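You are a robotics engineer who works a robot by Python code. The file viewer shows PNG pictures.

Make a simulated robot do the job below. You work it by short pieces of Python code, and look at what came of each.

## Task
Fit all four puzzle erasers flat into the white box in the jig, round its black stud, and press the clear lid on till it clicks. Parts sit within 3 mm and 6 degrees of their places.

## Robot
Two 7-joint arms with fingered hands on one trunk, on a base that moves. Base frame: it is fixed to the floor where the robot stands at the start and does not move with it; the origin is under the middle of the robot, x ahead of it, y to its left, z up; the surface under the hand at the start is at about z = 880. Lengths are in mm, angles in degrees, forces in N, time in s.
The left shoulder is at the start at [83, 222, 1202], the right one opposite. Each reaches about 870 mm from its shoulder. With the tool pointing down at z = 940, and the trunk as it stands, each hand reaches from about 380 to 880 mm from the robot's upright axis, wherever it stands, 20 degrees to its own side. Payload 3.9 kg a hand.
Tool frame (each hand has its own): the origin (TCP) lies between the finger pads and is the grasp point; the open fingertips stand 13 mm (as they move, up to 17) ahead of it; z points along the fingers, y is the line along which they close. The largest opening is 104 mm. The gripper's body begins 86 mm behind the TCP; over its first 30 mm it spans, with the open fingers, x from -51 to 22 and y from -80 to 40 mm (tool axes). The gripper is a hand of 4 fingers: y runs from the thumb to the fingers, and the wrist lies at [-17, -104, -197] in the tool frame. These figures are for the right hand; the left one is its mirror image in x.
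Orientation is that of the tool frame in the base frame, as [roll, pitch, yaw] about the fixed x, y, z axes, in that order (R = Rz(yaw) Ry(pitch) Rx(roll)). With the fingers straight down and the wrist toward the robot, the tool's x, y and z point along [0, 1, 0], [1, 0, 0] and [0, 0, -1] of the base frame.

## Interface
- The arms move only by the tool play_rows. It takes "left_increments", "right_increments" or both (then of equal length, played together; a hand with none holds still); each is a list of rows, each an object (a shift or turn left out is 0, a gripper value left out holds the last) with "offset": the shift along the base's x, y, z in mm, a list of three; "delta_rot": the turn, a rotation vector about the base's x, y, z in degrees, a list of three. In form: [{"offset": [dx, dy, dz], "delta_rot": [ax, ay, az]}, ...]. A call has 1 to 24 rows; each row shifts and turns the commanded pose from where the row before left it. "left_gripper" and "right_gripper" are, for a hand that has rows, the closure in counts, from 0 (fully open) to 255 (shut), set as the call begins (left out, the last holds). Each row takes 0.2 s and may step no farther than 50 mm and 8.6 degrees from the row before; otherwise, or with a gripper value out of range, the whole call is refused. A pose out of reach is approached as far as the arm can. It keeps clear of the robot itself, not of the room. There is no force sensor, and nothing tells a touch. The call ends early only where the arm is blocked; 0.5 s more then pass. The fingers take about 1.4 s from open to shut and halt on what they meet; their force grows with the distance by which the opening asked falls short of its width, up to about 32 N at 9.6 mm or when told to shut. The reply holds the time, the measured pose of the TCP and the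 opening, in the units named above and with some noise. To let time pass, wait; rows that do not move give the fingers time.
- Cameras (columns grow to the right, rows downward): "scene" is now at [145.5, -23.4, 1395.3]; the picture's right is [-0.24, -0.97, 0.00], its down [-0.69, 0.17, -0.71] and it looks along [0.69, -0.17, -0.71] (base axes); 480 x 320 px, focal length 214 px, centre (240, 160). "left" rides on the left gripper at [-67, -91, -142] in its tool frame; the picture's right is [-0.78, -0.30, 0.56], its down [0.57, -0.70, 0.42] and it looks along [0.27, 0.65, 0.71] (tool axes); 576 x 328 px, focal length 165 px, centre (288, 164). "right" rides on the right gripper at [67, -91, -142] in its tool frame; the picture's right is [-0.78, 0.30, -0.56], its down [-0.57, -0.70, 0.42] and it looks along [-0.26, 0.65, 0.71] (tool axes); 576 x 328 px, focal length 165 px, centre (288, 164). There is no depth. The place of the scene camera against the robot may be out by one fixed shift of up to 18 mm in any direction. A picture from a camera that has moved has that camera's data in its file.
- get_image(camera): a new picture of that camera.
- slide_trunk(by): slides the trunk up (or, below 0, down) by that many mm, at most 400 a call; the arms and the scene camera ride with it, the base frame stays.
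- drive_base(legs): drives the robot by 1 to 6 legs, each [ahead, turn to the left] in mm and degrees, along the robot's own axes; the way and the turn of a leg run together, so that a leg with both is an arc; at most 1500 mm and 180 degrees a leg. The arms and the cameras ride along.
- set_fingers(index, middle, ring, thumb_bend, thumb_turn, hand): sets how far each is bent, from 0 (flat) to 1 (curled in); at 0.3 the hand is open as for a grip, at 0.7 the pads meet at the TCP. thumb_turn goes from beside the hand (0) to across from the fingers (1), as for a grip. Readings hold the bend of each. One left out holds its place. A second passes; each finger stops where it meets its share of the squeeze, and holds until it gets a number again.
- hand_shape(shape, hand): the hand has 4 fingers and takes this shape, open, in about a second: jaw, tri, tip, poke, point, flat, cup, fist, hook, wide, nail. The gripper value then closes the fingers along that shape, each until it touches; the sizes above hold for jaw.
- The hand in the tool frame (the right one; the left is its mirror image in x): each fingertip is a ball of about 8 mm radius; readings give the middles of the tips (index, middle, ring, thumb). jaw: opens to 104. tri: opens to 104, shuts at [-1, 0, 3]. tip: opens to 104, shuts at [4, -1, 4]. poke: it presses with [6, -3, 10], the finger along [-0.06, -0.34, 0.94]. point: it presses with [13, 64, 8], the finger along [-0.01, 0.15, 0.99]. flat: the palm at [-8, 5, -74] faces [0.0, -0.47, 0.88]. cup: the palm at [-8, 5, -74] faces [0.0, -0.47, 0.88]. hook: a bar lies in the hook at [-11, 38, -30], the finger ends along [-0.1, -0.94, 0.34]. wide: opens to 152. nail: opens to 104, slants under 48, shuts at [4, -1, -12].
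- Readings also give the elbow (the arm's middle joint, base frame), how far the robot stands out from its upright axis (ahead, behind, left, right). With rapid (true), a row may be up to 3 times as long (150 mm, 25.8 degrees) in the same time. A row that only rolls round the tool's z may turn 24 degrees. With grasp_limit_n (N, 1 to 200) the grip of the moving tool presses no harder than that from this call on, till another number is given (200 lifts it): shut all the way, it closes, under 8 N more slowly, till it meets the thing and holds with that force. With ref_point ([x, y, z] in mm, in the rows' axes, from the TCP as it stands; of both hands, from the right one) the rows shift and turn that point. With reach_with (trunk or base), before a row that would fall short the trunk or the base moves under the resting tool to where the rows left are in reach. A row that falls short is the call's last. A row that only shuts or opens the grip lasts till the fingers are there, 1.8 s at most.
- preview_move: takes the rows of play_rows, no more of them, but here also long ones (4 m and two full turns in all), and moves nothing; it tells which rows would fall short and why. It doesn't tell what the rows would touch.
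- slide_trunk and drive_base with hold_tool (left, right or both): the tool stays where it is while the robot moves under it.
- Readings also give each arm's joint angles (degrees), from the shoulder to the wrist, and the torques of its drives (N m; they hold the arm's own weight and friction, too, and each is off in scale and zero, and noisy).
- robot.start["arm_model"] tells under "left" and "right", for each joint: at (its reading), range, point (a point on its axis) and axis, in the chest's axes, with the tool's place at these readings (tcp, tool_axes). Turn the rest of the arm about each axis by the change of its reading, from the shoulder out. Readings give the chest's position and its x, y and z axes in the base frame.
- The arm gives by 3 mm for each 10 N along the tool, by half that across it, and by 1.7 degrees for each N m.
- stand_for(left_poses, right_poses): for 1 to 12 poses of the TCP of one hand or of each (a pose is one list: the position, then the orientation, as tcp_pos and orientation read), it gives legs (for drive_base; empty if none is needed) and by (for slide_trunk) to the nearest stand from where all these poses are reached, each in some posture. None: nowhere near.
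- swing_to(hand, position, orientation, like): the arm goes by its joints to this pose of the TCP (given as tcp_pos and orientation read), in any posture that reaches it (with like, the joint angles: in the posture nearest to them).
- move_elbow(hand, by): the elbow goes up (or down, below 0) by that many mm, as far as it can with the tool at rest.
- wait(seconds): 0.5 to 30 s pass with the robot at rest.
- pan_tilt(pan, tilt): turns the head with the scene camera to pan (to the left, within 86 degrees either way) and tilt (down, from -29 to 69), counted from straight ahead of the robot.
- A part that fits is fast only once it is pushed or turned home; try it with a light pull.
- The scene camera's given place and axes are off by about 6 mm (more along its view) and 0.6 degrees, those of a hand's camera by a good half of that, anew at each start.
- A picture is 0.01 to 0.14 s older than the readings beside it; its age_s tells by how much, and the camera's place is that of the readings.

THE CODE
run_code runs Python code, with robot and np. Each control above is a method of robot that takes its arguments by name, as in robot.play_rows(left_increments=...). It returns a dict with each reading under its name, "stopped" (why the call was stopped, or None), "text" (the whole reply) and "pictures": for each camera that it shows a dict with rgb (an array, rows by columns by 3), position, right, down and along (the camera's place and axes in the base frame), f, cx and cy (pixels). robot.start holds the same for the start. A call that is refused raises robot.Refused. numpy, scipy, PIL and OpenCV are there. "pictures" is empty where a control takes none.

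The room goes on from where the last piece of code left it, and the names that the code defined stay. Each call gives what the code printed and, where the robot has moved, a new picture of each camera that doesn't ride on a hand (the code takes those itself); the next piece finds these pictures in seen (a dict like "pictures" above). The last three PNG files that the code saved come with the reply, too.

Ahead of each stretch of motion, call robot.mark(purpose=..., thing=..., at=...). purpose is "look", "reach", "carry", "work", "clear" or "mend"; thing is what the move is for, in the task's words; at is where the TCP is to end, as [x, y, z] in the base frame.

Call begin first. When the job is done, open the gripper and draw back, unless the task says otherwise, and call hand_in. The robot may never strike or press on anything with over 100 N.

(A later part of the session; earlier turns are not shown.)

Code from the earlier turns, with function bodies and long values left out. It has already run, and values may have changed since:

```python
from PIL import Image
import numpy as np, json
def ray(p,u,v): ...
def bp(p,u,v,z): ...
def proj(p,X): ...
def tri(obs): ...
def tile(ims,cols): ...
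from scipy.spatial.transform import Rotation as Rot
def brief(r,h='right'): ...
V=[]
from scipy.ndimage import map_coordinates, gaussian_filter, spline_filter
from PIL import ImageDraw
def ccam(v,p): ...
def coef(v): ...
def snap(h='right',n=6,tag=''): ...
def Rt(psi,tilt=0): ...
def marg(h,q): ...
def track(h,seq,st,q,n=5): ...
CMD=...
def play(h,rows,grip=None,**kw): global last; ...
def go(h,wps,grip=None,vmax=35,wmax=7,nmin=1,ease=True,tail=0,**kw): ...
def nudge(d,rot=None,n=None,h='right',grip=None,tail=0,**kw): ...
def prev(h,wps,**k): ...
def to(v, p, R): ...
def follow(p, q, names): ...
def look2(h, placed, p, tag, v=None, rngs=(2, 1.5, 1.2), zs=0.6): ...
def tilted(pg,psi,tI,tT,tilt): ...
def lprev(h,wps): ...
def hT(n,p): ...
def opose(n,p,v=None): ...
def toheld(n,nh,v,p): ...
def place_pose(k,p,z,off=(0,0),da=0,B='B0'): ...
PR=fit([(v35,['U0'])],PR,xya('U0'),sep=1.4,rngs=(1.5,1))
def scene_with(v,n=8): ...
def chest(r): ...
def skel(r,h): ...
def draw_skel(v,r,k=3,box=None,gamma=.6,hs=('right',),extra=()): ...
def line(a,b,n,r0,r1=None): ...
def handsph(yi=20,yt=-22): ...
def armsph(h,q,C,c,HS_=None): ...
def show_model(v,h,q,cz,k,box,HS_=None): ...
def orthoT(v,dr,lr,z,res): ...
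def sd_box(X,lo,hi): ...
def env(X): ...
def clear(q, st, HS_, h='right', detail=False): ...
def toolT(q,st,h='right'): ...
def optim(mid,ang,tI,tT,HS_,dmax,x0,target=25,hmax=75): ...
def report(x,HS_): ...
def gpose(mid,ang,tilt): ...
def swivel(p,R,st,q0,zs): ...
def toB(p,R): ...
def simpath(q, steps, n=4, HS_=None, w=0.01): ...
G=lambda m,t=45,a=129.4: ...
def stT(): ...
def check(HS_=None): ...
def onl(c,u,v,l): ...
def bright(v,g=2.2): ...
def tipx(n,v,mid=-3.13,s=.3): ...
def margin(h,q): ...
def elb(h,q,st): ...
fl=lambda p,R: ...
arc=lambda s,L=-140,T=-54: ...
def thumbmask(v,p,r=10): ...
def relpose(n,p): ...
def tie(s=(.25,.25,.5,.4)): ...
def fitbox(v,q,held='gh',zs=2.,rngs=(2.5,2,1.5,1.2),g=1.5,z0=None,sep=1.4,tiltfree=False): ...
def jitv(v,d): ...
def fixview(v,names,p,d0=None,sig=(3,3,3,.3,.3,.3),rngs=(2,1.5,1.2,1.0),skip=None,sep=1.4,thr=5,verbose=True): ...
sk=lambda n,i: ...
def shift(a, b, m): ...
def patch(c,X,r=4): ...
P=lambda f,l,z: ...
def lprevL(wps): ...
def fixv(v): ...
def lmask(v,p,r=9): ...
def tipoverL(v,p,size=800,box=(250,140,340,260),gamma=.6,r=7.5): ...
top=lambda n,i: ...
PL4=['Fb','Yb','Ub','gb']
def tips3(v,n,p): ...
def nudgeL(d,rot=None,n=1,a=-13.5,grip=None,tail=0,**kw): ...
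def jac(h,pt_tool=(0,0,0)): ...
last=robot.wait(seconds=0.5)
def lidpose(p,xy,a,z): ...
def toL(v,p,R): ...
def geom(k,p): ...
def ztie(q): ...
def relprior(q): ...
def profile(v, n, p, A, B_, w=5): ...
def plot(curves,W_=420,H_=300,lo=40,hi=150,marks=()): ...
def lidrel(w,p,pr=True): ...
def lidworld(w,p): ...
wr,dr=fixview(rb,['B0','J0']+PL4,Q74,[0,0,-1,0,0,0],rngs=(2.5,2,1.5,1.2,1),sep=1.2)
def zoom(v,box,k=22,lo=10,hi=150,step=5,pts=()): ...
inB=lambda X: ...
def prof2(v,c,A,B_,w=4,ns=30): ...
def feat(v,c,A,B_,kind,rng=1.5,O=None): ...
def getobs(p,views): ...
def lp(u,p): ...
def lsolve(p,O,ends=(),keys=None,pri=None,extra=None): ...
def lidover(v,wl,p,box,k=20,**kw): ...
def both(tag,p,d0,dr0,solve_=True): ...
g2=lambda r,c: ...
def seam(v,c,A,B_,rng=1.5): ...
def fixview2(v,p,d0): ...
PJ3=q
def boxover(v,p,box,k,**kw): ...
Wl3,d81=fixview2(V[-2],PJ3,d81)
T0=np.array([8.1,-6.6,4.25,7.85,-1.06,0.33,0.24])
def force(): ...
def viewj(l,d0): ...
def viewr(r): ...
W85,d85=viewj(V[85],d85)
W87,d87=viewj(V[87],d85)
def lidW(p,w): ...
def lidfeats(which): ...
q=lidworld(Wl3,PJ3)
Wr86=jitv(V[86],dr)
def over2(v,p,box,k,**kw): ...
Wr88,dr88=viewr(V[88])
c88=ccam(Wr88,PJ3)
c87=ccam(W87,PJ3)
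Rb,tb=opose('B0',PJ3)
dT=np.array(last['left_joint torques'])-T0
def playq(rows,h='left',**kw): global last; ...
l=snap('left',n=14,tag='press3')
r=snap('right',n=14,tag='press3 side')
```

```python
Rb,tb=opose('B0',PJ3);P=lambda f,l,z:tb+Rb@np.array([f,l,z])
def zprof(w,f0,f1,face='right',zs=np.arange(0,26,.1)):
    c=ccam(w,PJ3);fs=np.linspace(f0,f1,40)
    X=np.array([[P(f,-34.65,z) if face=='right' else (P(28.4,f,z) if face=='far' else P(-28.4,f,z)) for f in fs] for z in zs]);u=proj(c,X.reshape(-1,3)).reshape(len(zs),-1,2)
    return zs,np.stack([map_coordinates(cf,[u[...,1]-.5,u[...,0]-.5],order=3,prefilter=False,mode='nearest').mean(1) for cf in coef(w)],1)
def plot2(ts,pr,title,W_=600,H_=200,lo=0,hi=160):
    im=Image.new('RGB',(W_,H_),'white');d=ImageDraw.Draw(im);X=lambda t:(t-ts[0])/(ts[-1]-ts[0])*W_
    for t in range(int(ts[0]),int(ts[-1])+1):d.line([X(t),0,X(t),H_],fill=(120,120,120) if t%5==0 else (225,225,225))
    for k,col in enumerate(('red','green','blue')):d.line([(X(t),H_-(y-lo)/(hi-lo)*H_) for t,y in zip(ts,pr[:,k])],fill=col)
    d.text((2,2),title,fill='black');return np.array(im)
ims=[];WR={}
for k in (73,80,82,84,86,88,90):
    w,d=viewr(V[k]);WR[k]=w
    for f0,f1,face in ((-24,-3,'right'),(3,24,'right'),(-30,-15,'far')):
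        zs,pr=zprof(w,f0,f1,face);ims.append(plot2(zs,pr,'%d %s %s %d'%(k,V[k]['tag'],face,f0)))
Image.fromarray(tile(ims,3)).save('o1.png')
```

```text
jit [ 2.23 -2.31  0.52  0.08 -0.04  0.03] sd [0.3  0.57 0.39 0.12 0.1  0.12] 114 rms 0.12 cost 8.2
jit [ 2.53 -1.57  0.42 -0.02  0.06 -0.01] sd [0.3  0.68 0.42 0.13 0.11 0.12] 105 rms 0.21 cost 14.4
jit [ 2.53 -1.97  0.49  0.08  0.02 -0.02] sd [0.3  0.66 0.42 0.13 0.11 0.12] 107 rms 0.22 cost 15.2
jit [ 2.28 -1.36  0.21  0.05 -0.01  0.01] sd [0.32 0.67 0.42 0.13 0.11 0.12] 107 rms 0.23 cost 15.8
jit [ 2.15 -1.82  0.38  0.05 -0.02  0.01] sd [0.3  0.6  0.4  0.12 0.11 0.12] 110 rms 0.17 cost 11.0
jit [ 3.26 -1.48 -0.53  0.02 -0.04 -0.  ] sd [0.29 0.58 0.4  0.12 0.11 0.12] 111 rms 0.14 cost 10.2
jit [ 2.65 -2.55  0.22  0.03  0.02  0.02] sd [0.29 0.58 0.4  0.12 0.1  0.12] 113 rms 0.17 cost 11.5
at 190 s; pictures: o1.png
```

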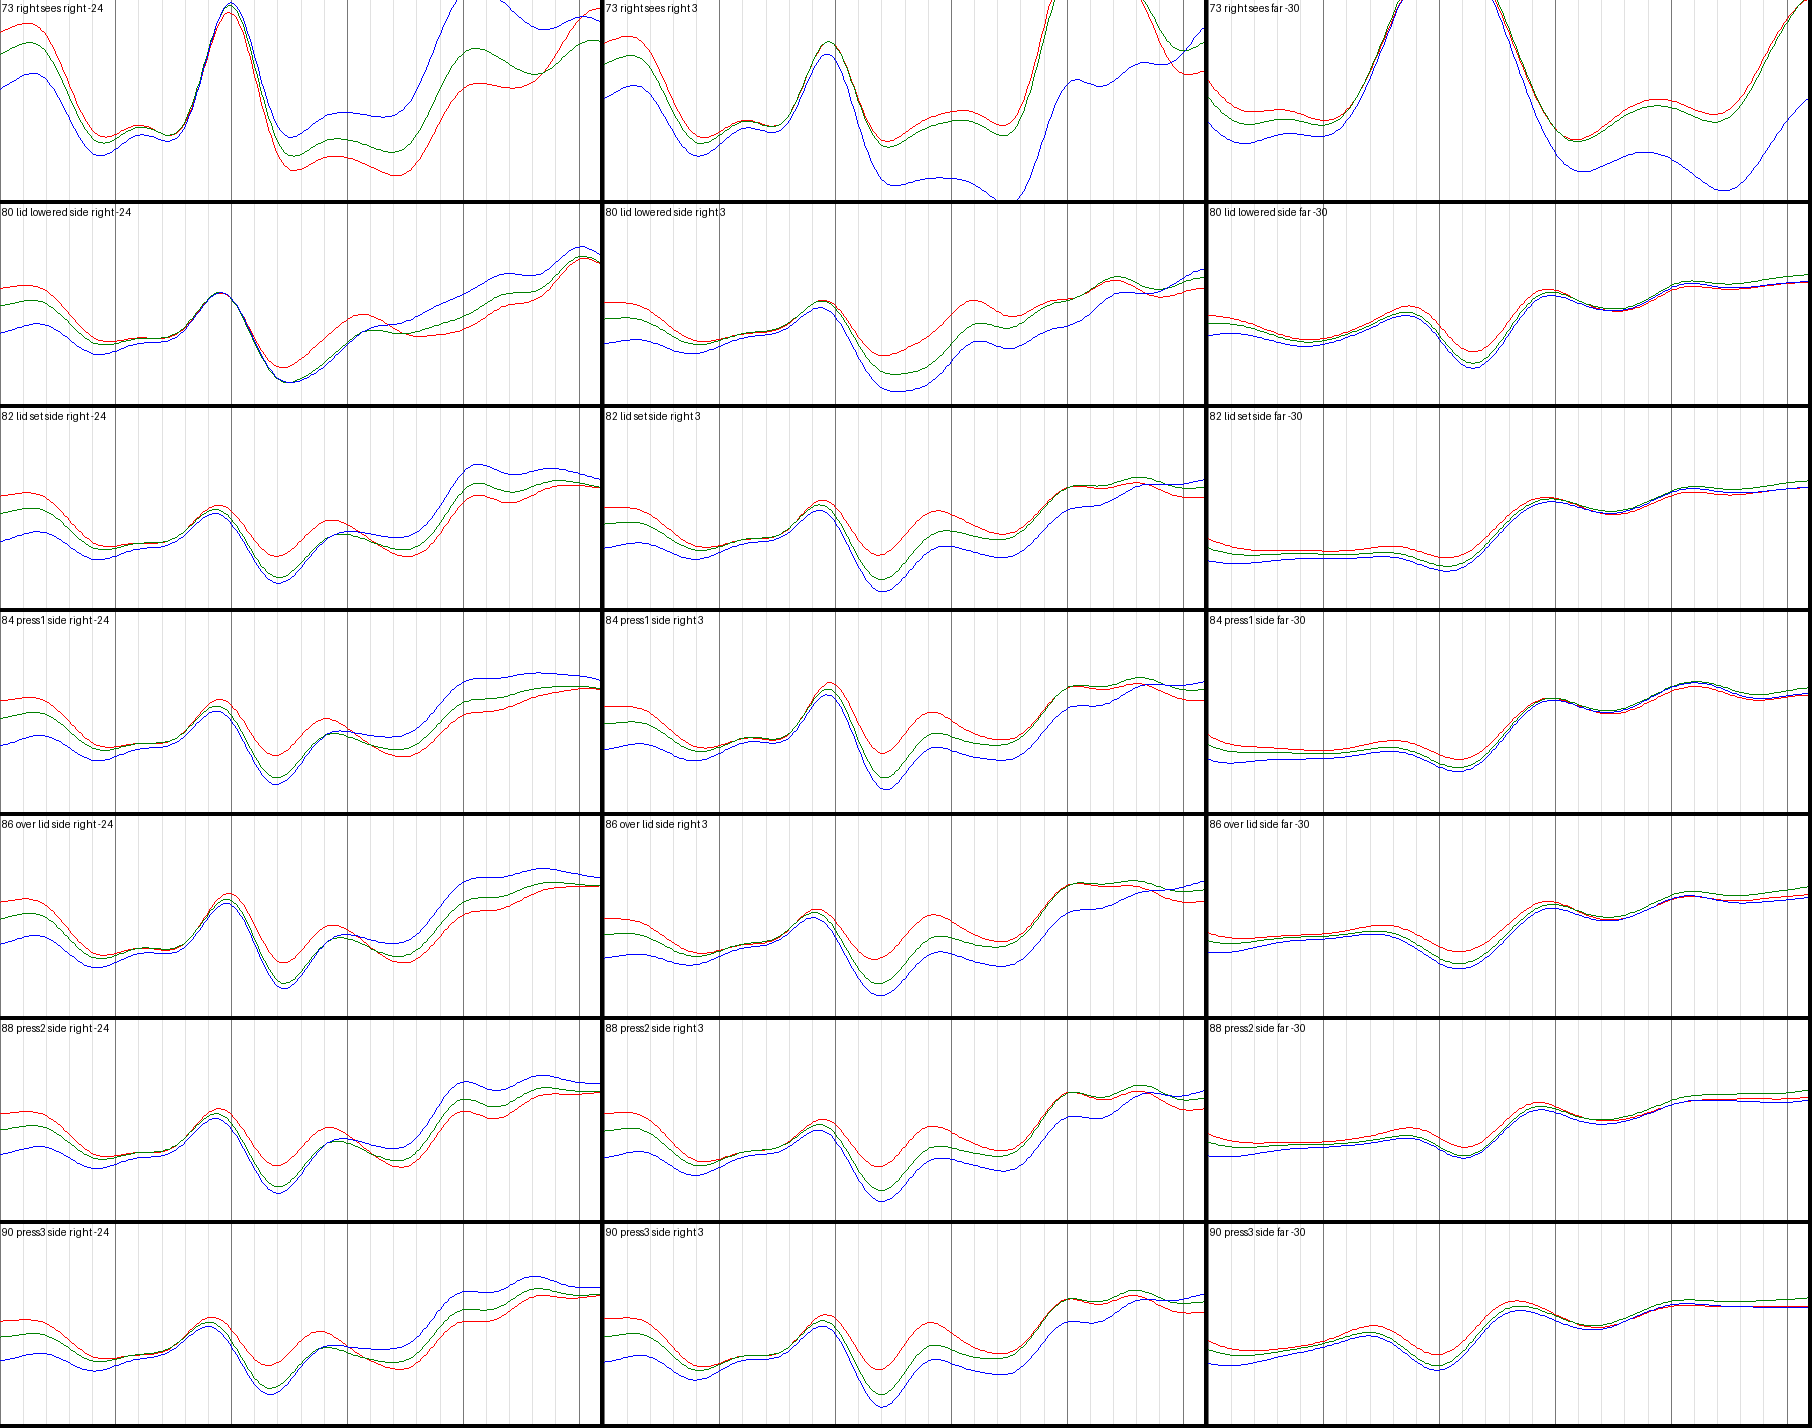

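```python
robot.mark(purpose='work',thing='clear lid',at=[391.1,-104.6,905])
playq([dict(offset=[0,0,float(z)]) for z in (5,7,7,5)])
print(last['left_fingertips'])
d=np.array([391.1,-104.6,0])-CMD['left'][0];d[2]=0
playq([dict(offset=[float(x) for x in d/4])]*4+[dict(offset=[0,0,0])],left_gripper=85)
print(last['left_fingertips'])
l=snap('left',n=14,tag='after press');r=snap('right',n=14,tag='after press side')
Image.fromarray(tile([zoom(r,(235,190,281,256),14),zoom(l,(265,160,355,250),10,lo=20,hi=140)],2)).save('o1.png')
w,_=viewr(r);WR['a']=w
Image.fromarray(tile([plot2(*zprof(ww,f0,f1,face),'%s %d'%(face,f0)) for ww in (WR[86],WR[90],w) for f0,f1,face in ((-24,-3,'right'),(3,24,'right'),(-30,-15,'far'))],3)).save('o2.png')
```

```text
t 191.6 stopped None tcp [391.3, -104.5, 925.6] ori [178.7, -0.1, 78.1] psi -11.90 open 2.1 tips [-8.0, 9.1, 4.2] [-1.2, -10.6, 3.6] bend [0.69, 0.7, 0.95, 0.69, 1.0]
   q [22.5, 5.4, -67.2, 99.2, -12.8, -86.1, 67.0] tq [8.83, -6.88, 4.25, 8.48, -1.0, 0.21, 0.22] elbow [176.6, 256.0, 1046.5] chest [-33.1, 53.2, 1311.5] base [-34.8, 51.3, -4.4]
   cmd [ 391.79 -104.86  924.09]
[[-8.0, 9.1, 4.2], [10.7, 8.6, 2.2], [30.1, -7.4, -53.1], [-1.2, -10.6, 3.6]]
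t 193.5 stopped None tcp [390.1, -103.6, 923.1] ori [178.7, -0.1, 78.1] psi -11.90 open 72.3 tips [-10.9, 41.7, 4.4] [0.3, -44.8, 3.7] bend [0.43, 0.43, 0.95, 0.42, 0.99]
   q [22.2, 5.5, -67.4, 99.4, -13.0, -86.0, 67.1] tq [7.9, -6.11, 4.51, 7.76, -1.04, 0.41, 0.28] elbow [176.2, 254.7, 1045.6] chest [-33.1, 52.9, 1311.6] base [-34.8, 51.3, -4.4]
   cmd [ 391.1  -104.6   924.09]
[[-10.9, 41.7, 4.4], [11.2, 42.3, 4.2], [30.1, -7.4, -53.1], [0.3, -44.8, 3.7]]
view 91 after press [ 283.5 -149.6 1065.1] [ 390.1 -103.6  923.1]
   settled tcp [ 389.33 -103.41  924.69] [178.79   0.02  78.12]
view 92 after press side [ 413.6 -385.9 1000.3] [ 371.2 -212.3  963.7]
   settled tcp [ 372.29 -212.56  964.32] [ 163.98   42.99 -121.97]
jit [ 1.86 -2.64 -1.47  0.01 -0.02  0.07] sd [0.3  0.58 0.4  0.12 0.1  0.12] 112 rms 0.14 cost 10.0
at 194 s; pictures: scene, o1.png, o2.png
```

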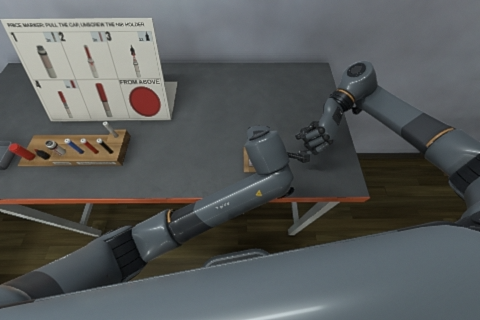

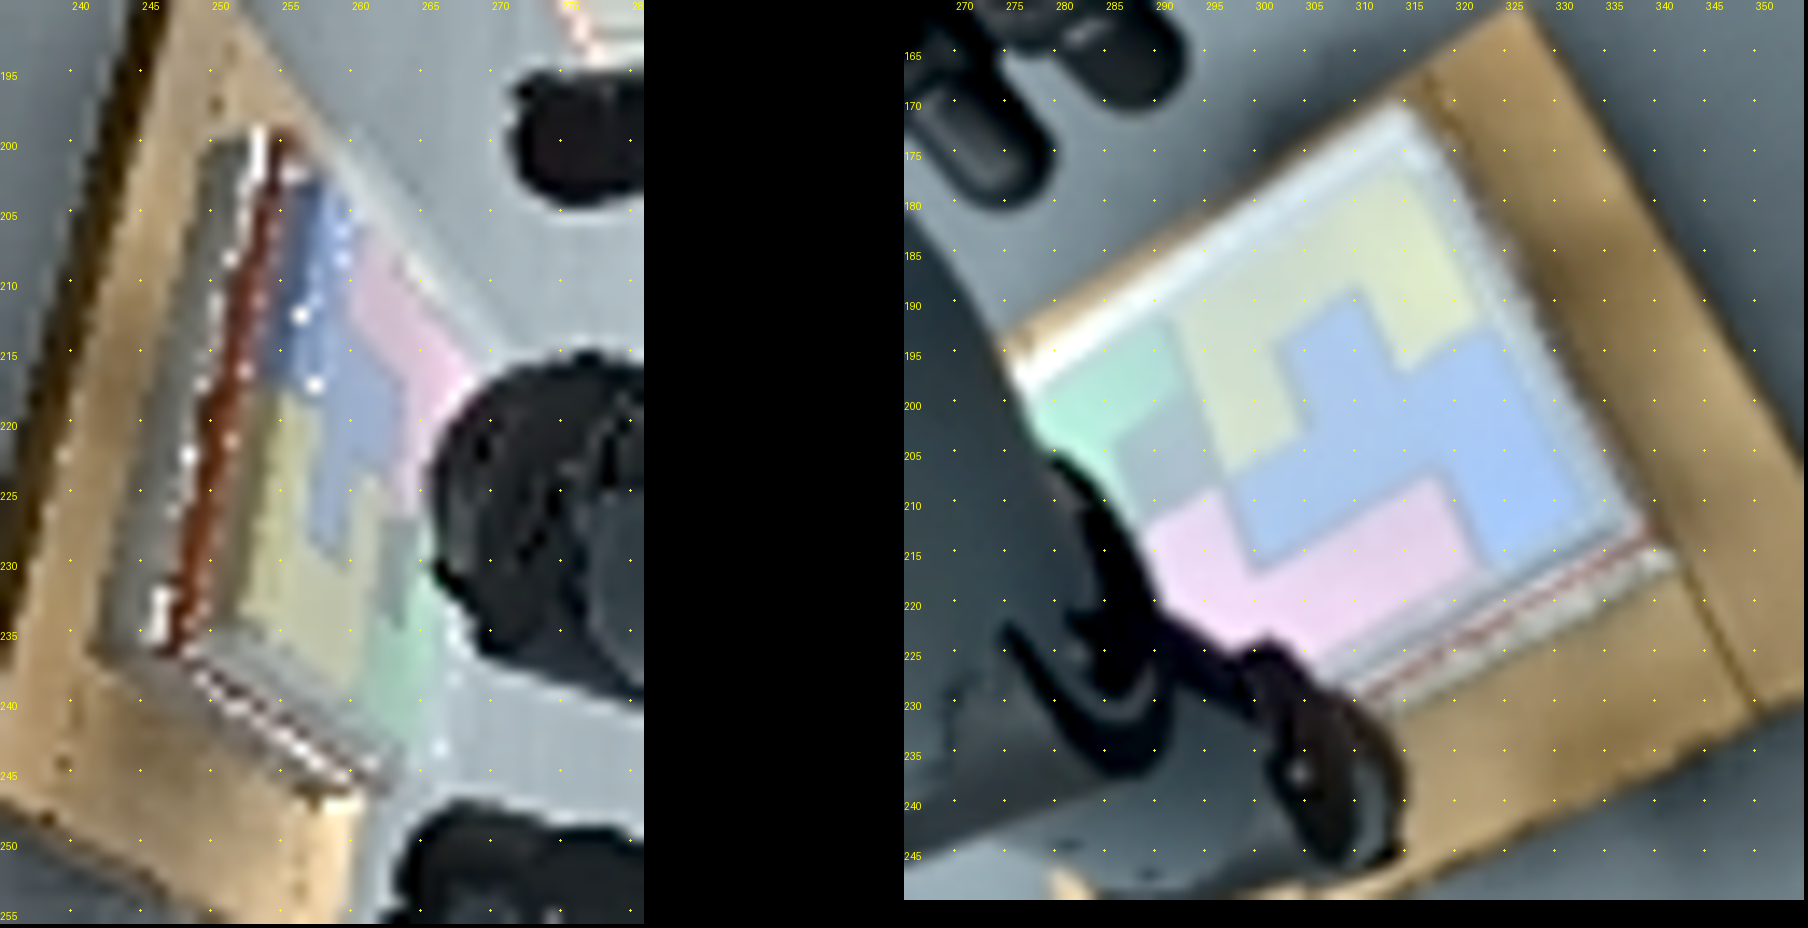

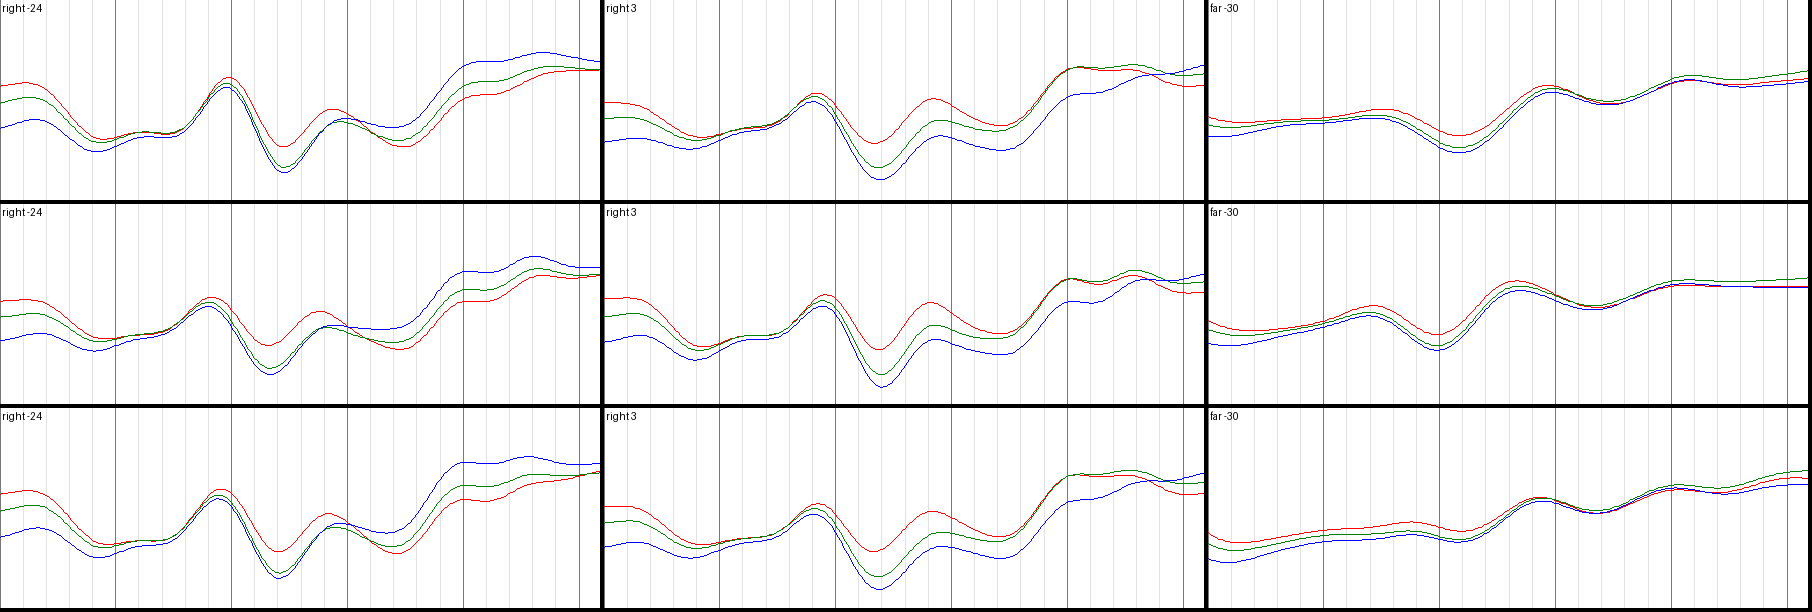

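```python
playq([dict(offset=[0,0,float(z)]) for z in (-5,-8,-5.6)]+[dict(offset=[0,0,0])])
playq([dict(offset=[0,0,0])]*4,left_gripper=129,grasp_limit_n=11);force();print(last['left_fingertips'])
l0=snap('left',n=10,tag='regrip');r0=snap('right',n=10,tag='regrip side')
playq([dict(offset=[0,0,2.0])]*2+[dict(offset=[0,0,0])]*2);force()
l=snap('left',n=14,tag='pull');r=snap('right',n=14,tag='pull side')
Image.fromarray(tile([zoom(r0,(238,192,278,254),14),zoom(r,(238,192,278,254),14)],2)).save('o1.png')
Image.fromarray(tile([zoom(l0,(285,150,355,240),10,lo=20,hi=140),zoom(l,(285,150,355,240),10,lo=20,hi=140)],2)).save('o2.png')
```

```text
t 194.6 stopped None tcp [390.6, -104.2, 904.4] ori [178.7, -0.1, 78.1] psi -11.90 open 72.3 tips [-10.9, 41.7, 4.4] [0.3, -44.8, 3.7] bend [0.43, 0.43, 0.95, 0.42, 0.99]
   q [21.5, 5.8, -68.1, 96.9, -13.8, -83.3, 68.3] tq [8.77, -7.0, 4.31, 7.83, -1.02, 0.32, 0.32] elbow [171.3, 257.0, 1045.8] chest [-33.1, 53.0, 1311.6] base [-34.8, 51.3, -4.4]
   cmd [ 391.1  -104.6   905.49]
t 196.7 stopped None tcp [390.8, -104.3, 904.4] ori [178.7, -0.1, 78.1] psi -11.90 open 52.5 tips [-9.8, 34.1, 3.5] [0.4, -37.0, 3.0] bend [0.5, 0.5, 1.0, 0.49, 1.0]
   q [21.5, 5.8, -68.2, 96.9, -13.8, -83.3, 68.3] tq [8.12, -7.57, 4.03, 7.97, -1.09, 0.38, 0.23] elbow [171.3, 257.0, 1045.8] chest [-33.0, 52.9, 1311.6] base [-34.8, 51.3, -4.4]
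   cmd [ 391.1  -104.6   905.49]
force on hand ~ [ 0.5  0.2 -0.6] lag [-0.3  0.3 -1.1]
[[-9.8, 34.1, 3.5], [11.1, 32.7, 3.6], [30.0, -5.5, -60.6], [0.4, -37.0, 3.0]]
view 93 regrip [ 284.4 -150.1 1046.9] [ 390.8 -104.3  904.4]
   settled tcp [ 390.19 -103.52  906.59] [178.81  -0.1   78.17]
view 94 regrip side [ 413.6 -385.9 1000.1] [ 370.2 -211.9  964.5]
   settled tcp [ 372.3  -212.55  964.13] [ 163.97   42.99 -121.98]
t 197.7 stopped None tcp [390.0, -102.2, 909.0] ori [178.7, -0.1, 78.1] psi -11.90 open 52.5 tips [-9.8, 34.1, 3.5] [-0.7, -36.6, 2.7] bend [0.5, 0.5, 1.0, 0.49, 1.0]
   q [21.5, 5.9, -67.9, 97.6, -13.6, -83.8, 68.0] tq [8.74, -7.32, 4.1, 8.2, -1.25, 0.38, 0.23] elbow [171.9, 257.9, 1045.9] chest [-33.0, 52.9, 1311.6] base [-34.8, 51.3, -4.4]
   cmd [ 391.1  -104.6   909.49]
force on hand ~ [ 0.2  0.  -1.3] lag [-1.1  2.4 -0.5]
view 95 pull [ 285.1 -148.6 1049.9] [ 390.  -102.2  909. ]
   settled tcp [ 390.99 -102.6   909.47] [178.78   0.05  78.06]
view 96 pull side [ 413.6 -385.9 1000.1] [ 370.2 -211.9  964.5]
   settled tcp [ 372.3  -212.55  964.13] [ 163.97   42.99 -121.98]
at 198 s; pictures: scene, o1.png, o2.png
```

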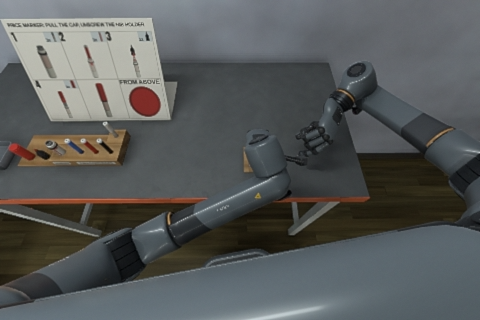

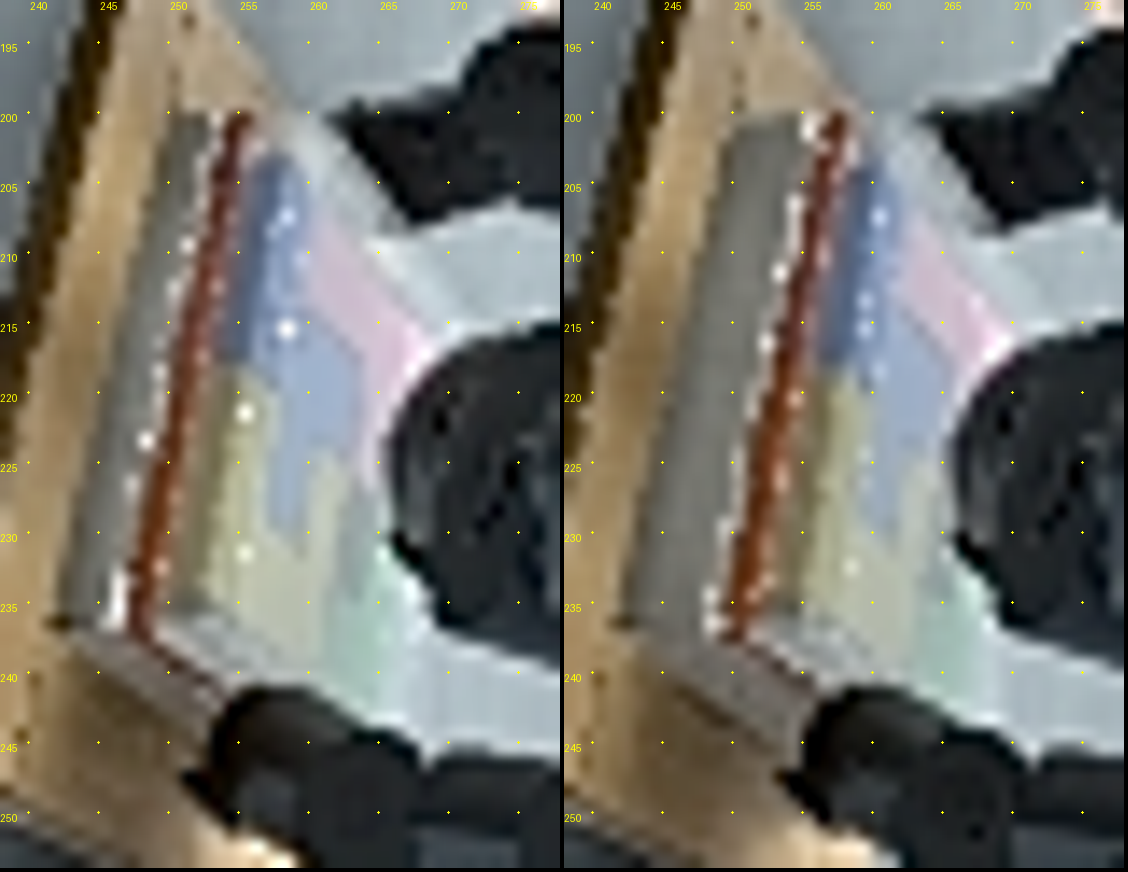

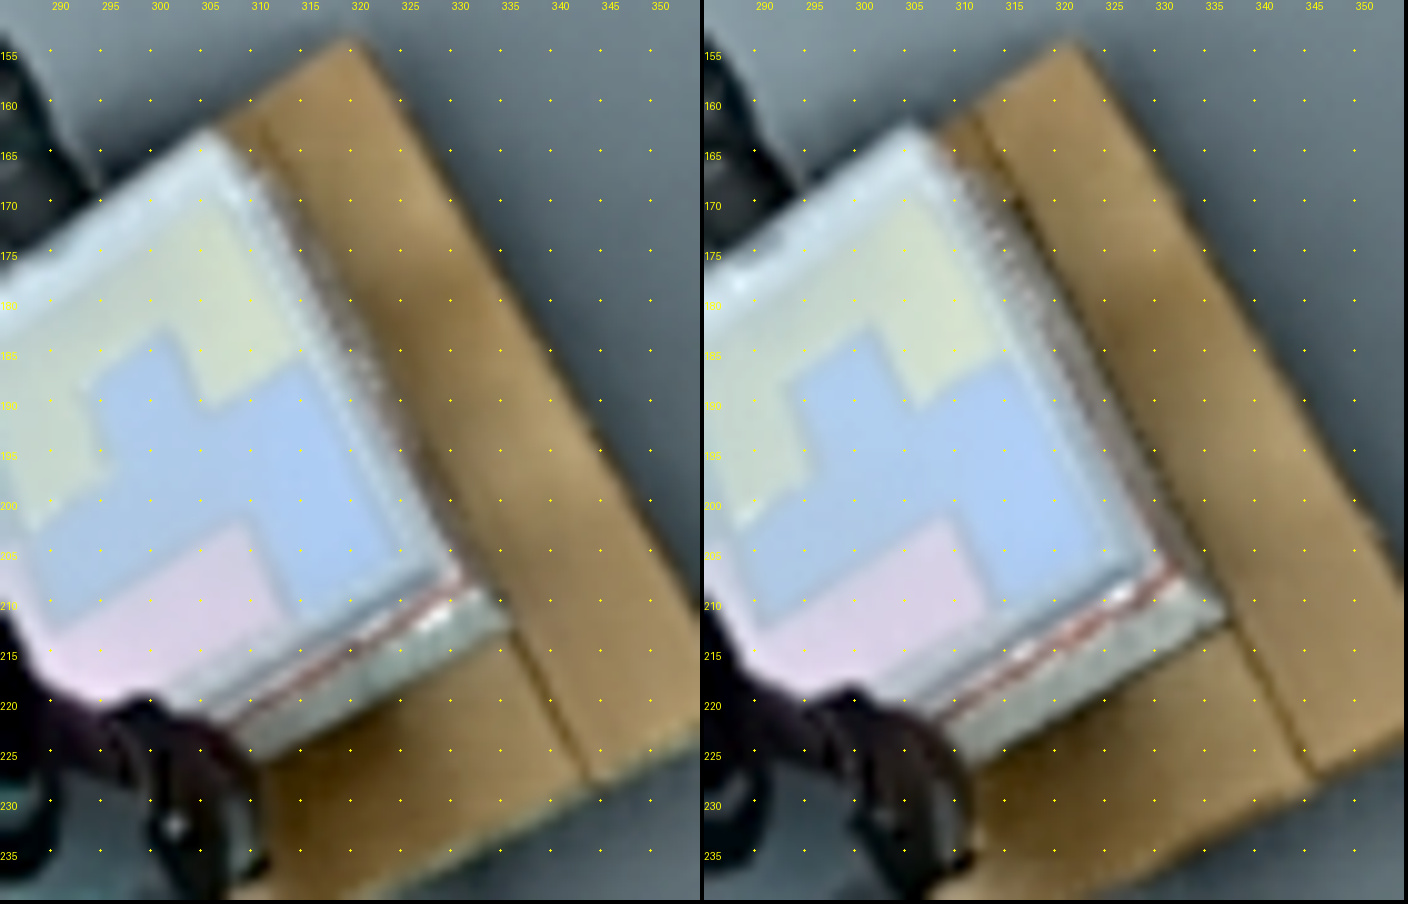

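```python
playq([dict(offset=[0,0,-2.2])]*2+[dict(offset=[0,0,0])]*1);force()
l=snap('left',n=14,tag='set back');r=snap('right',n=14,tag='set back side')
w0,_=viewr(r0);w1,_=viewr(V[96]);w2,_=viewr(r)
Image.fromarray(tile([plot2(*zprof(ww,f0,f1,face),'%s %d'%(face,f0)) for ww in (w0,w1,w2) for f0,f1,face in ((-24,-3,'right'),(3,24,'right'),(-33,-22,'far'))],3)).save('o2.png')
Image.fromarray(tile([zoom(r0,(238,192,278,254),14),zoom(r,(238,192,278,254),14)],2)).save('o1.png')
c=ccam(w0,PJ3);print(proj(c,[P(35,-9,z) for z in (10,13,20)]).round(1))
```

```text
t 198.8 stopped None tcp [390.7, -103.5, 905.8] ori [178.7, -0.1, 78.1] psi -11.90 open 52.9 tips [-9.8, 34.1, 3.5] [-0.7, -36.6, 2.7] bend [0.5, 0.5, 1.0, 0.49, 1.0]
   q [21.4, 5.8, -68.1, 96.9, -13.8, -83.2, 68.2] tq [8.31, -7.04, 4.3, 7.74, -1.1, 0.3, 0.31] elbow [170.3, 259.7, 1046.2] chest [-33.2, 53.0, 1311.6] base [-34.8, 51.3, -4.4]
   cmd [ 391.1  -104.6   905.09]
force on hand ~ [-0.2  0.1 -0.1] lag [-0.4  1.1  0.7]
view 97 set back [ 284.6 -150.9 1046.2] [ 390.7 -103.5  905.8]
   settled tcp [ 390.43 -104.62  905.82] [178.73   0.08  78.26]
view 98 set back side [ 413.5 -385.8 1000.2] [ 370.  -211.8  964.6]
   settled tcp [ 372.2  -212.46  964.19] [ 163.99   42.98 -121.96]
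jit [ 2.02 -2.6  -1.49  0.02 -0.    0.02] sd [0.31 0.69 0.42 0.14 0.11 0.12] 102 rms 0.19 cost 13.3
jit [ 1.97 -2.75 -1.39  0.01  0.05  0.05] sd [0.31 0.64 0.41 0.12 0.11 0.12] 112 rms 0.25 cost 18.0
jit [ 1.73 -2.65 -1.48  0.02 -0.04  0.  ] sd [0.31 0.67 0.41 0.13 0.11 0.12] 104 rms 0.22 cost 15.4
[[251.7 244.6]
 [253.5 244.6]
 [257.9 244.8]]
at 199 s; pictures: scene, o2.png, o1.png
```

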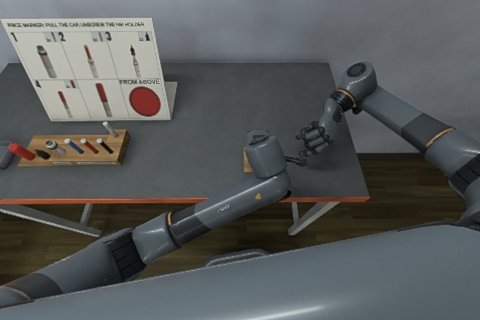

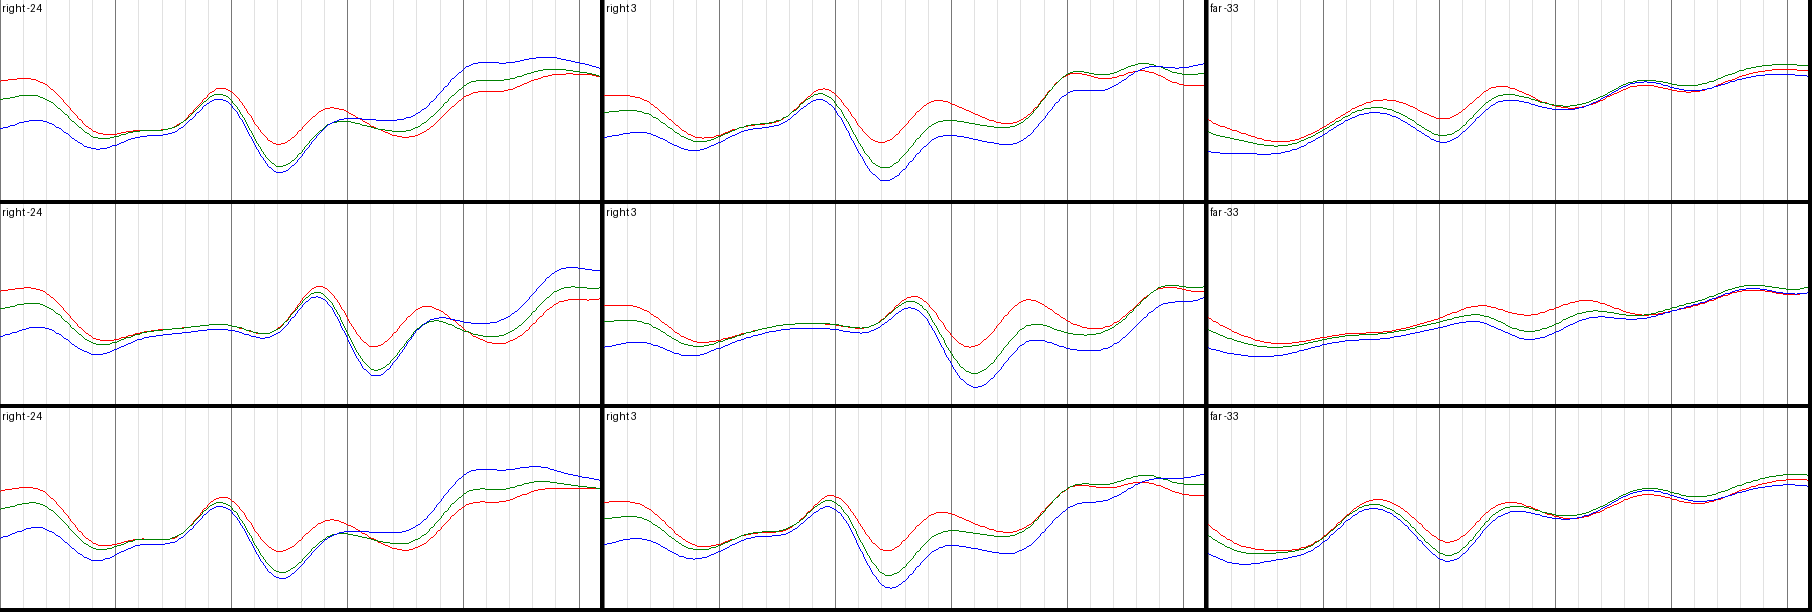

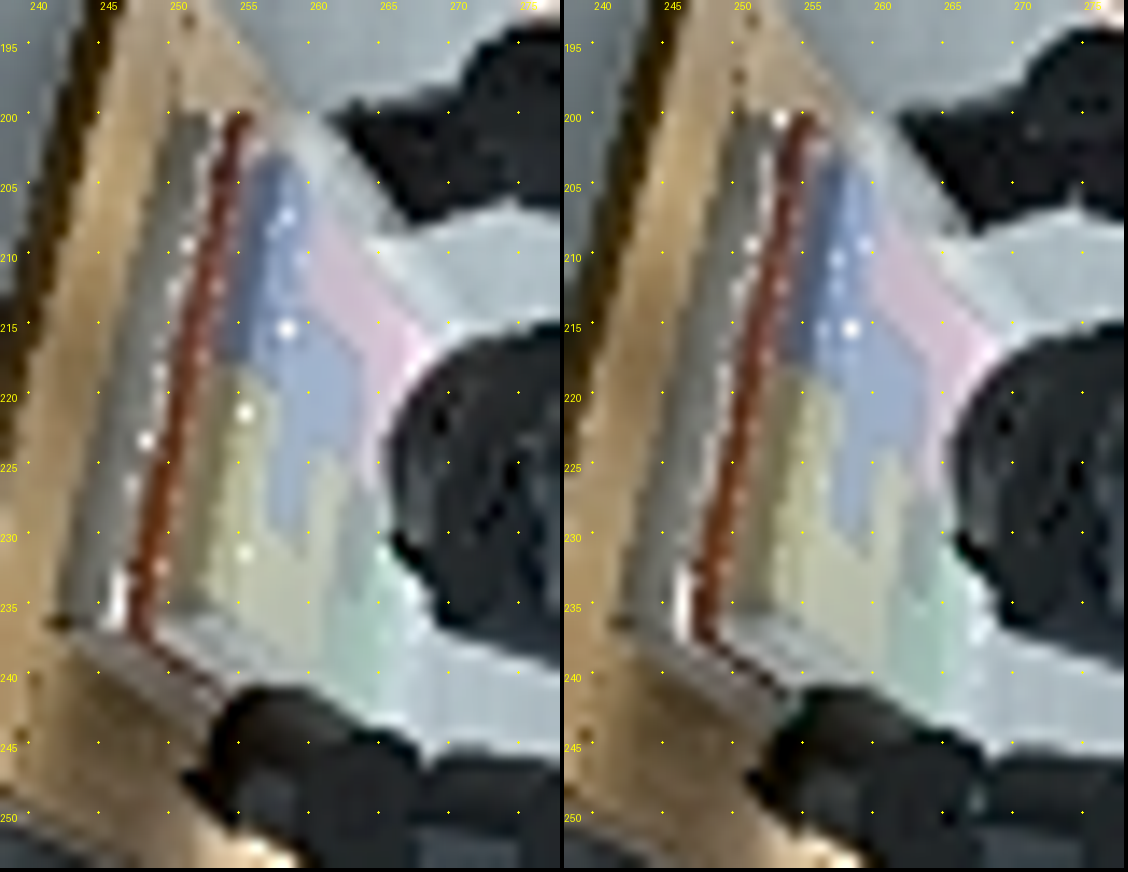

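```python
w77,_=viewr(V[77])
zs=np.arange(5,30,.1)
Image.fromarray(tile([plot2(*zprof(ww,f0,f1,face,zs),'%s %s %d'%(nm_,face,f0),W_=900,H_=260,lo=0,hi=130) for nm_,ww in (('off',WR[73]),('hover',w77),('low',WR[80]),('on',WR['a']),('pull',w1)) for f0,f1,face in ((-22,-4,'right'),(4,22,'right'))],2)).save('o1.png')
```

```text
jit [ 2.56 -2.11  0.4   0.1   0.03  0.06] sd [0.3  0.65 0.41 0.12 0.11 0.12] 110 rms 0.24 cost 16.5
at 199 s; pictures: o1.png
```

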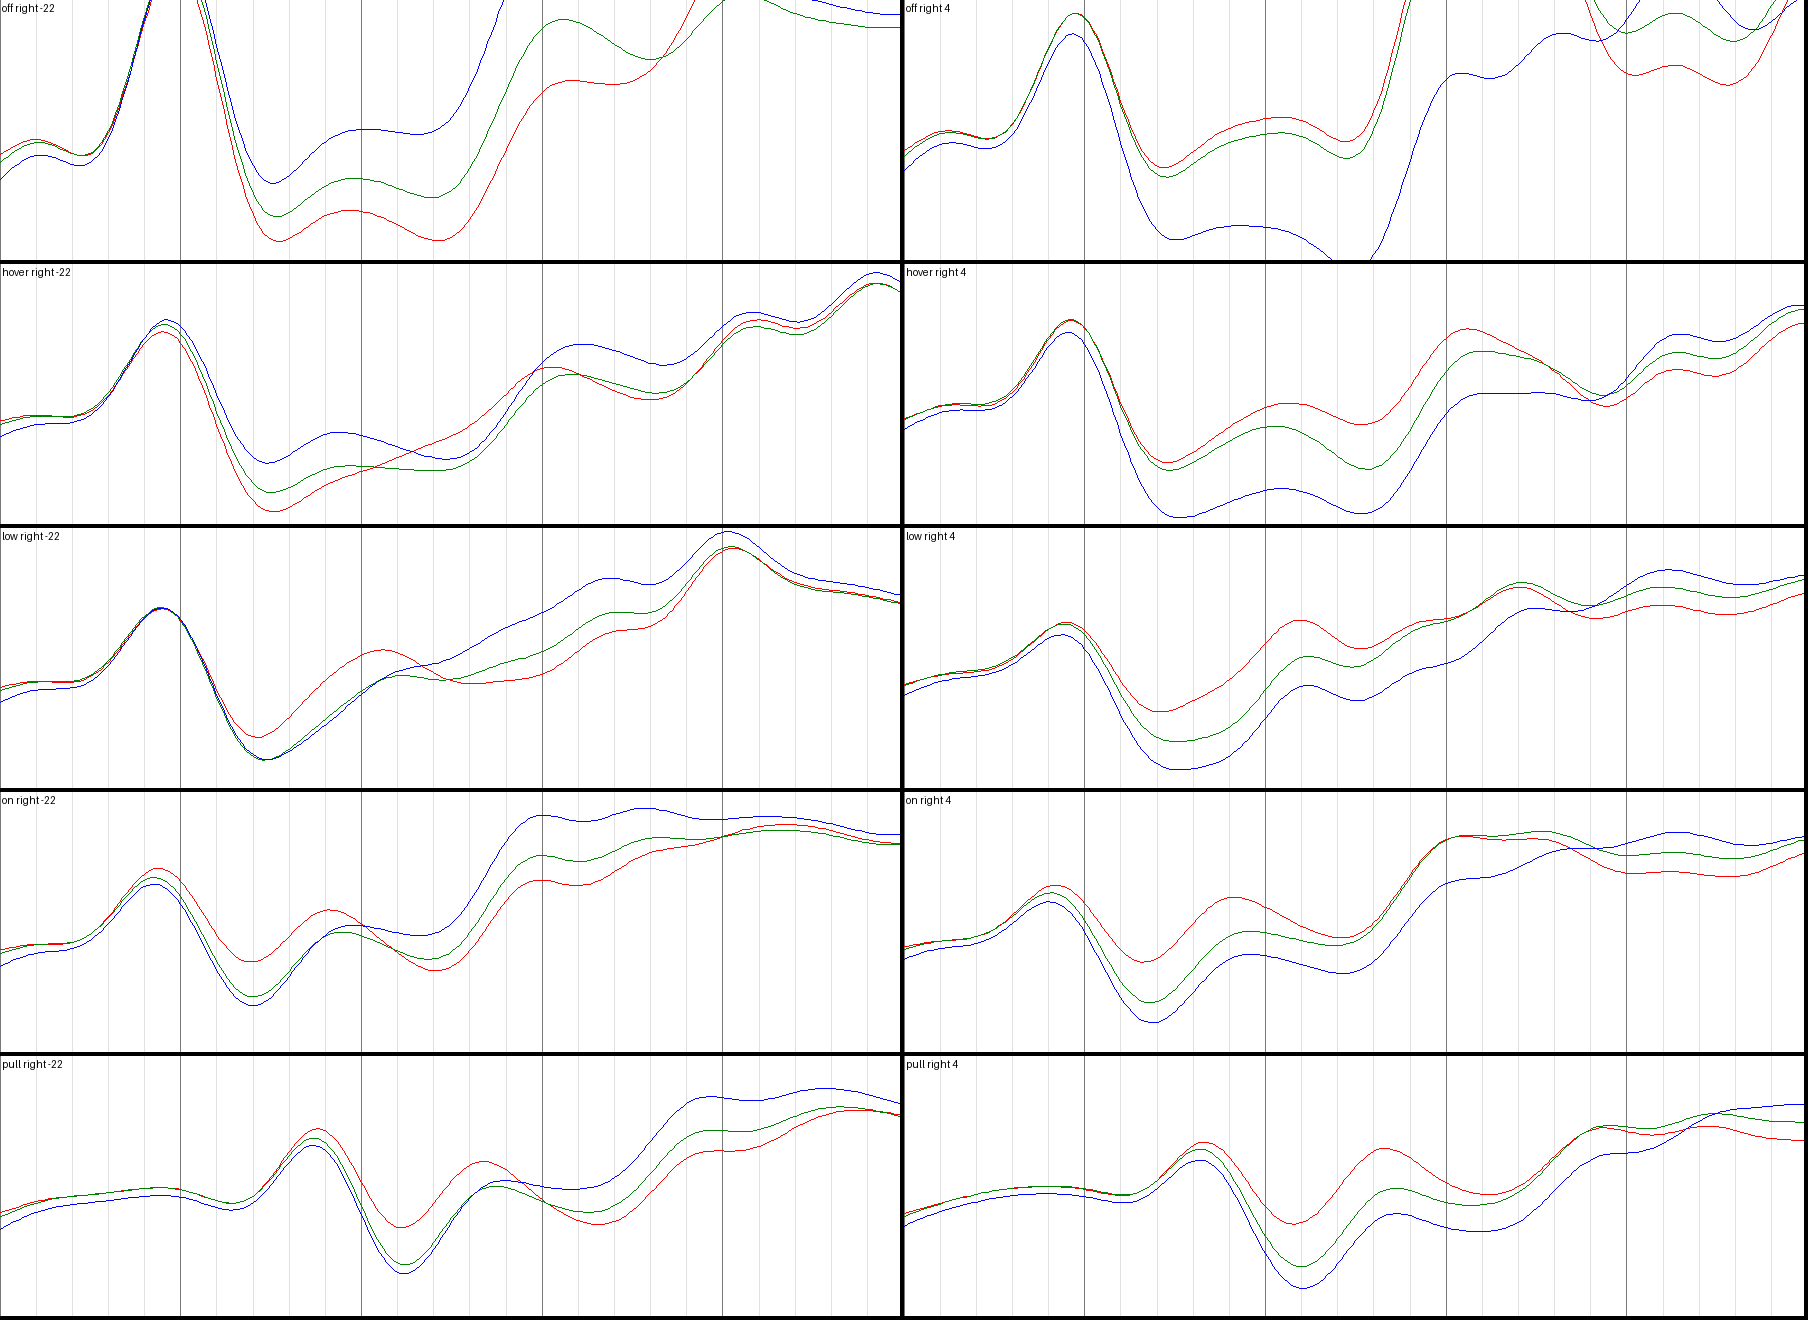

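```python
from scipy.ndimage import maximum_filter,gaussian_filter
Rb,tb=opose('B0',PJ3)
def glints(w,lft=-35.4):
    g=w['rgb'].astype(float).min(2);h=g-gaussian_filter(g,1.5);c=ccam(w,PJ3);out=[]
    for y,x in zip(*np.nonzero((h==maximum_filter(h,3))&(h>14))):
        if 244<x<267 and 199<y<237:
            o=Rb.T@(c['position']-tb);d=Rb.T@ray(c,x+.5,y+.5);X=o+d*(lft-o[1])/d[1]
            if abs(X[0])<29:out.append(round(X[2],1))
    return sorted(out)
for nm_,ww in (('hover',w77),('low',WR[80]),('set',WR[82]),('p1',WR[84]),('rel',WR[86]),('p2',WR[88]),('p3',WR[90]),('after',WR['a']),('regrip',w0),('pull',w1),('back',w2)):print(nm_,[float(x) for x in glints(ww)])
```

```text
hover [-4.1, 2.4, 9.0, 9.1, 9.6, 9.7, 9.7, 10.0, 10.2, 10.2, 10.3, 10.4, 10.7, 10.8, 10.8, 14.2, 19.9, 20.1, 20.2, 20.3, 20.3, 20.5, 20.6, 20.8, 20.8, 21.0, 21.3, 25.1, 25.7, 29.0, 29.5, 29.5, 29.8, 30.6, 35.4, 36.2, 37.8, 38.3]
low [-4.1, -3.3, 2.3, 2.4, 3.3, 9.1, 9.6, 9.7, 9.7, 10.0, 10.1, 10.2, 10.2, 10.3, 10.3, 10.4, 10.8, 10.9, 15.5, 15.8, 15.8, 15.8, 16.1, 16.1, 16.1, 16.2, 16.8, 19.2, 19.4, 21.8, 21.9, 22.0, 22.6, 23.3, 25.1, 25.7, 25.7, 26.0, 31.9, 33.0, 35.3, 36.2, 37.8, 38.2]
set [-4.1, 2.3, 9.0, 9.0, 9.4, 9.6, 9.6, 9.7, 9.8, 9.9, 10.0, 10.0, 10.5, 10.7, 14.2, 14.2, 14.3, 14.3, 14.9, 14.9, 14.9, 14.9, 15.0, 15.9, 20.2, 20.5, 20.8, 21.0, 23.0, 23.1, 23.2, 23.2, 23.8, 23.8, 23.9, 30.0, 31.1, 33.3, 35.4, 36.2, 37.6, 38.3]
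p1 [2.7, 9.1, 9.3, 9.7, 9.8, 9.9, 10.0, 10.2, 10.3, 10.3, 10.6, 10.8, 10.9, 14.1, 14.3, 14.3, 14.4, 14.8, 14.8, 14.8, 19.7, 20.0, 20.4, 20.4, 20.5, 20.6, 20.7, 21.0, 21.2, 23.0, 23.1, 23.6, 23.7, 24.9, 30.5, 33.2, 35.6, 36.4, 37.5, 37.8, 38.5]
rel [-4.1, 2.3, 2.4, 8.9, 9.0, 9.2, 9.6, 9.6, 9.7, 10.0, 10.1, 10.2, 10.5, 10.7, 14.2, 14.4, 14.9, 14.9, 14.9, 14.9, 15.9, 19.9, 20.5, 20.7, 23.0, 23.1, 23.2, 23.2, 23.8, 23.8, 25.3, 30.6, 31.1, 33.3, 35.4, 36.2, 36.8, 37.1, 37.6, 37.7]
p2 [9.1, 9.1, 9.4, 9.5, 9.5, 9.6, 9.7, 9.7, 10.1, 10.2, 10.2, 10.3, 10.5, 14.1, 14.2, 14.2, 14.3, 14.8, 15.4, 19.8, 19.9, 20.0, 20.0, 20.5, 20.7, 22.9, 23.1, 23.1, 23.3, 23.7, 23.8, 23.9, 32.0, 32.6, 32.8, 34.9, 35.5, 35.5, 36.1]
p3 [6.6, 8.9, 9.3, 9.5, 9.5, 9.5, 9.5, 9.7, 9.7, 10.1, 10.2, 10.2, 13.9, 14.1, 14.1, 14.2, 14.3, 14.6, 14.8, 19.0, 19.7, 19.7, 20.0, 20.0, 20.4, 20.6, 20.6, 22.3, 23.0, 23.1, 23.1, 23.1, 23.2, 23.8, 31.5, 32.5, 33.7, 34.2, 34.5, 36.3, 36.8, 37.3, 38.4, 39.4]
after [-3.9, 2.5, 2.6, 8.9, 9.0, 9.1, 9.4, 9.5, 9.6, 9.7, 9.9, 10.1, 10.1, 10.3, 10.5, 14.0, 14.0, 14.1, 14.1, 14.2, 14.3, 14.7, 14.7, 14.8, 14.8, 19.3, 19.4, 19.6, 20.7, 20.8, 22.4, 22.5, 23.0, 23.2, 23.2, 23.3, 30.7, 33.4, 35.5, 36.4, 37.7, 38.4]
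regrip [-4.1, 2.3, 9.0, 9.0, 9.3, 9.3, 9.4, 9.7, 9.8, 9.9, 10.0, 10.4, 10.5, 10.7, 14.2, 14.3, 14.3, 14.3, 15.9, 20.3, 20.7, 20.9, 23.0, 23.2, 23.2, 23.3, 23.3, 23.5, 26.1, 27.0, 30.3, 33.0, 35.4, 36.2, 37.3, 37.6, 38.2]
pull [-4.1, 2.3, 13.3, 13.4, 13.6, 13.8, 13.8, 13.9, 13.9, 13.9, 14.3, 14.3, 14.9, 18.4, 18.5, 18.5, 18.6, 18.9, 19.2, 19.3, 24.2, 24.3, 24.5, 24.9, 26.1, 27.4, 27.4, 28.0, 29.4, 29.4, 33.6, 35.6, 36.2, 37.3, 37.5, 38.2]
back [-4.0, 2.4, 9.1, 9.1, 9.3, 9.4, 9.8, 9.9, 9.9, 10.0, 10.5, 10.5, 10.6, 10.7, 14.3, 14.3, 14.4, 14.4, 15.9, 20.1, 20.2, 20.2, 20.8, 20.8, 22.7, 23.2, 23.4, 23.4, 23.8, 30.3, 33.0, 35.2, 36.2, 37.8, 38.3]
at 199 s; pictures: none, as the robot has not moved
```

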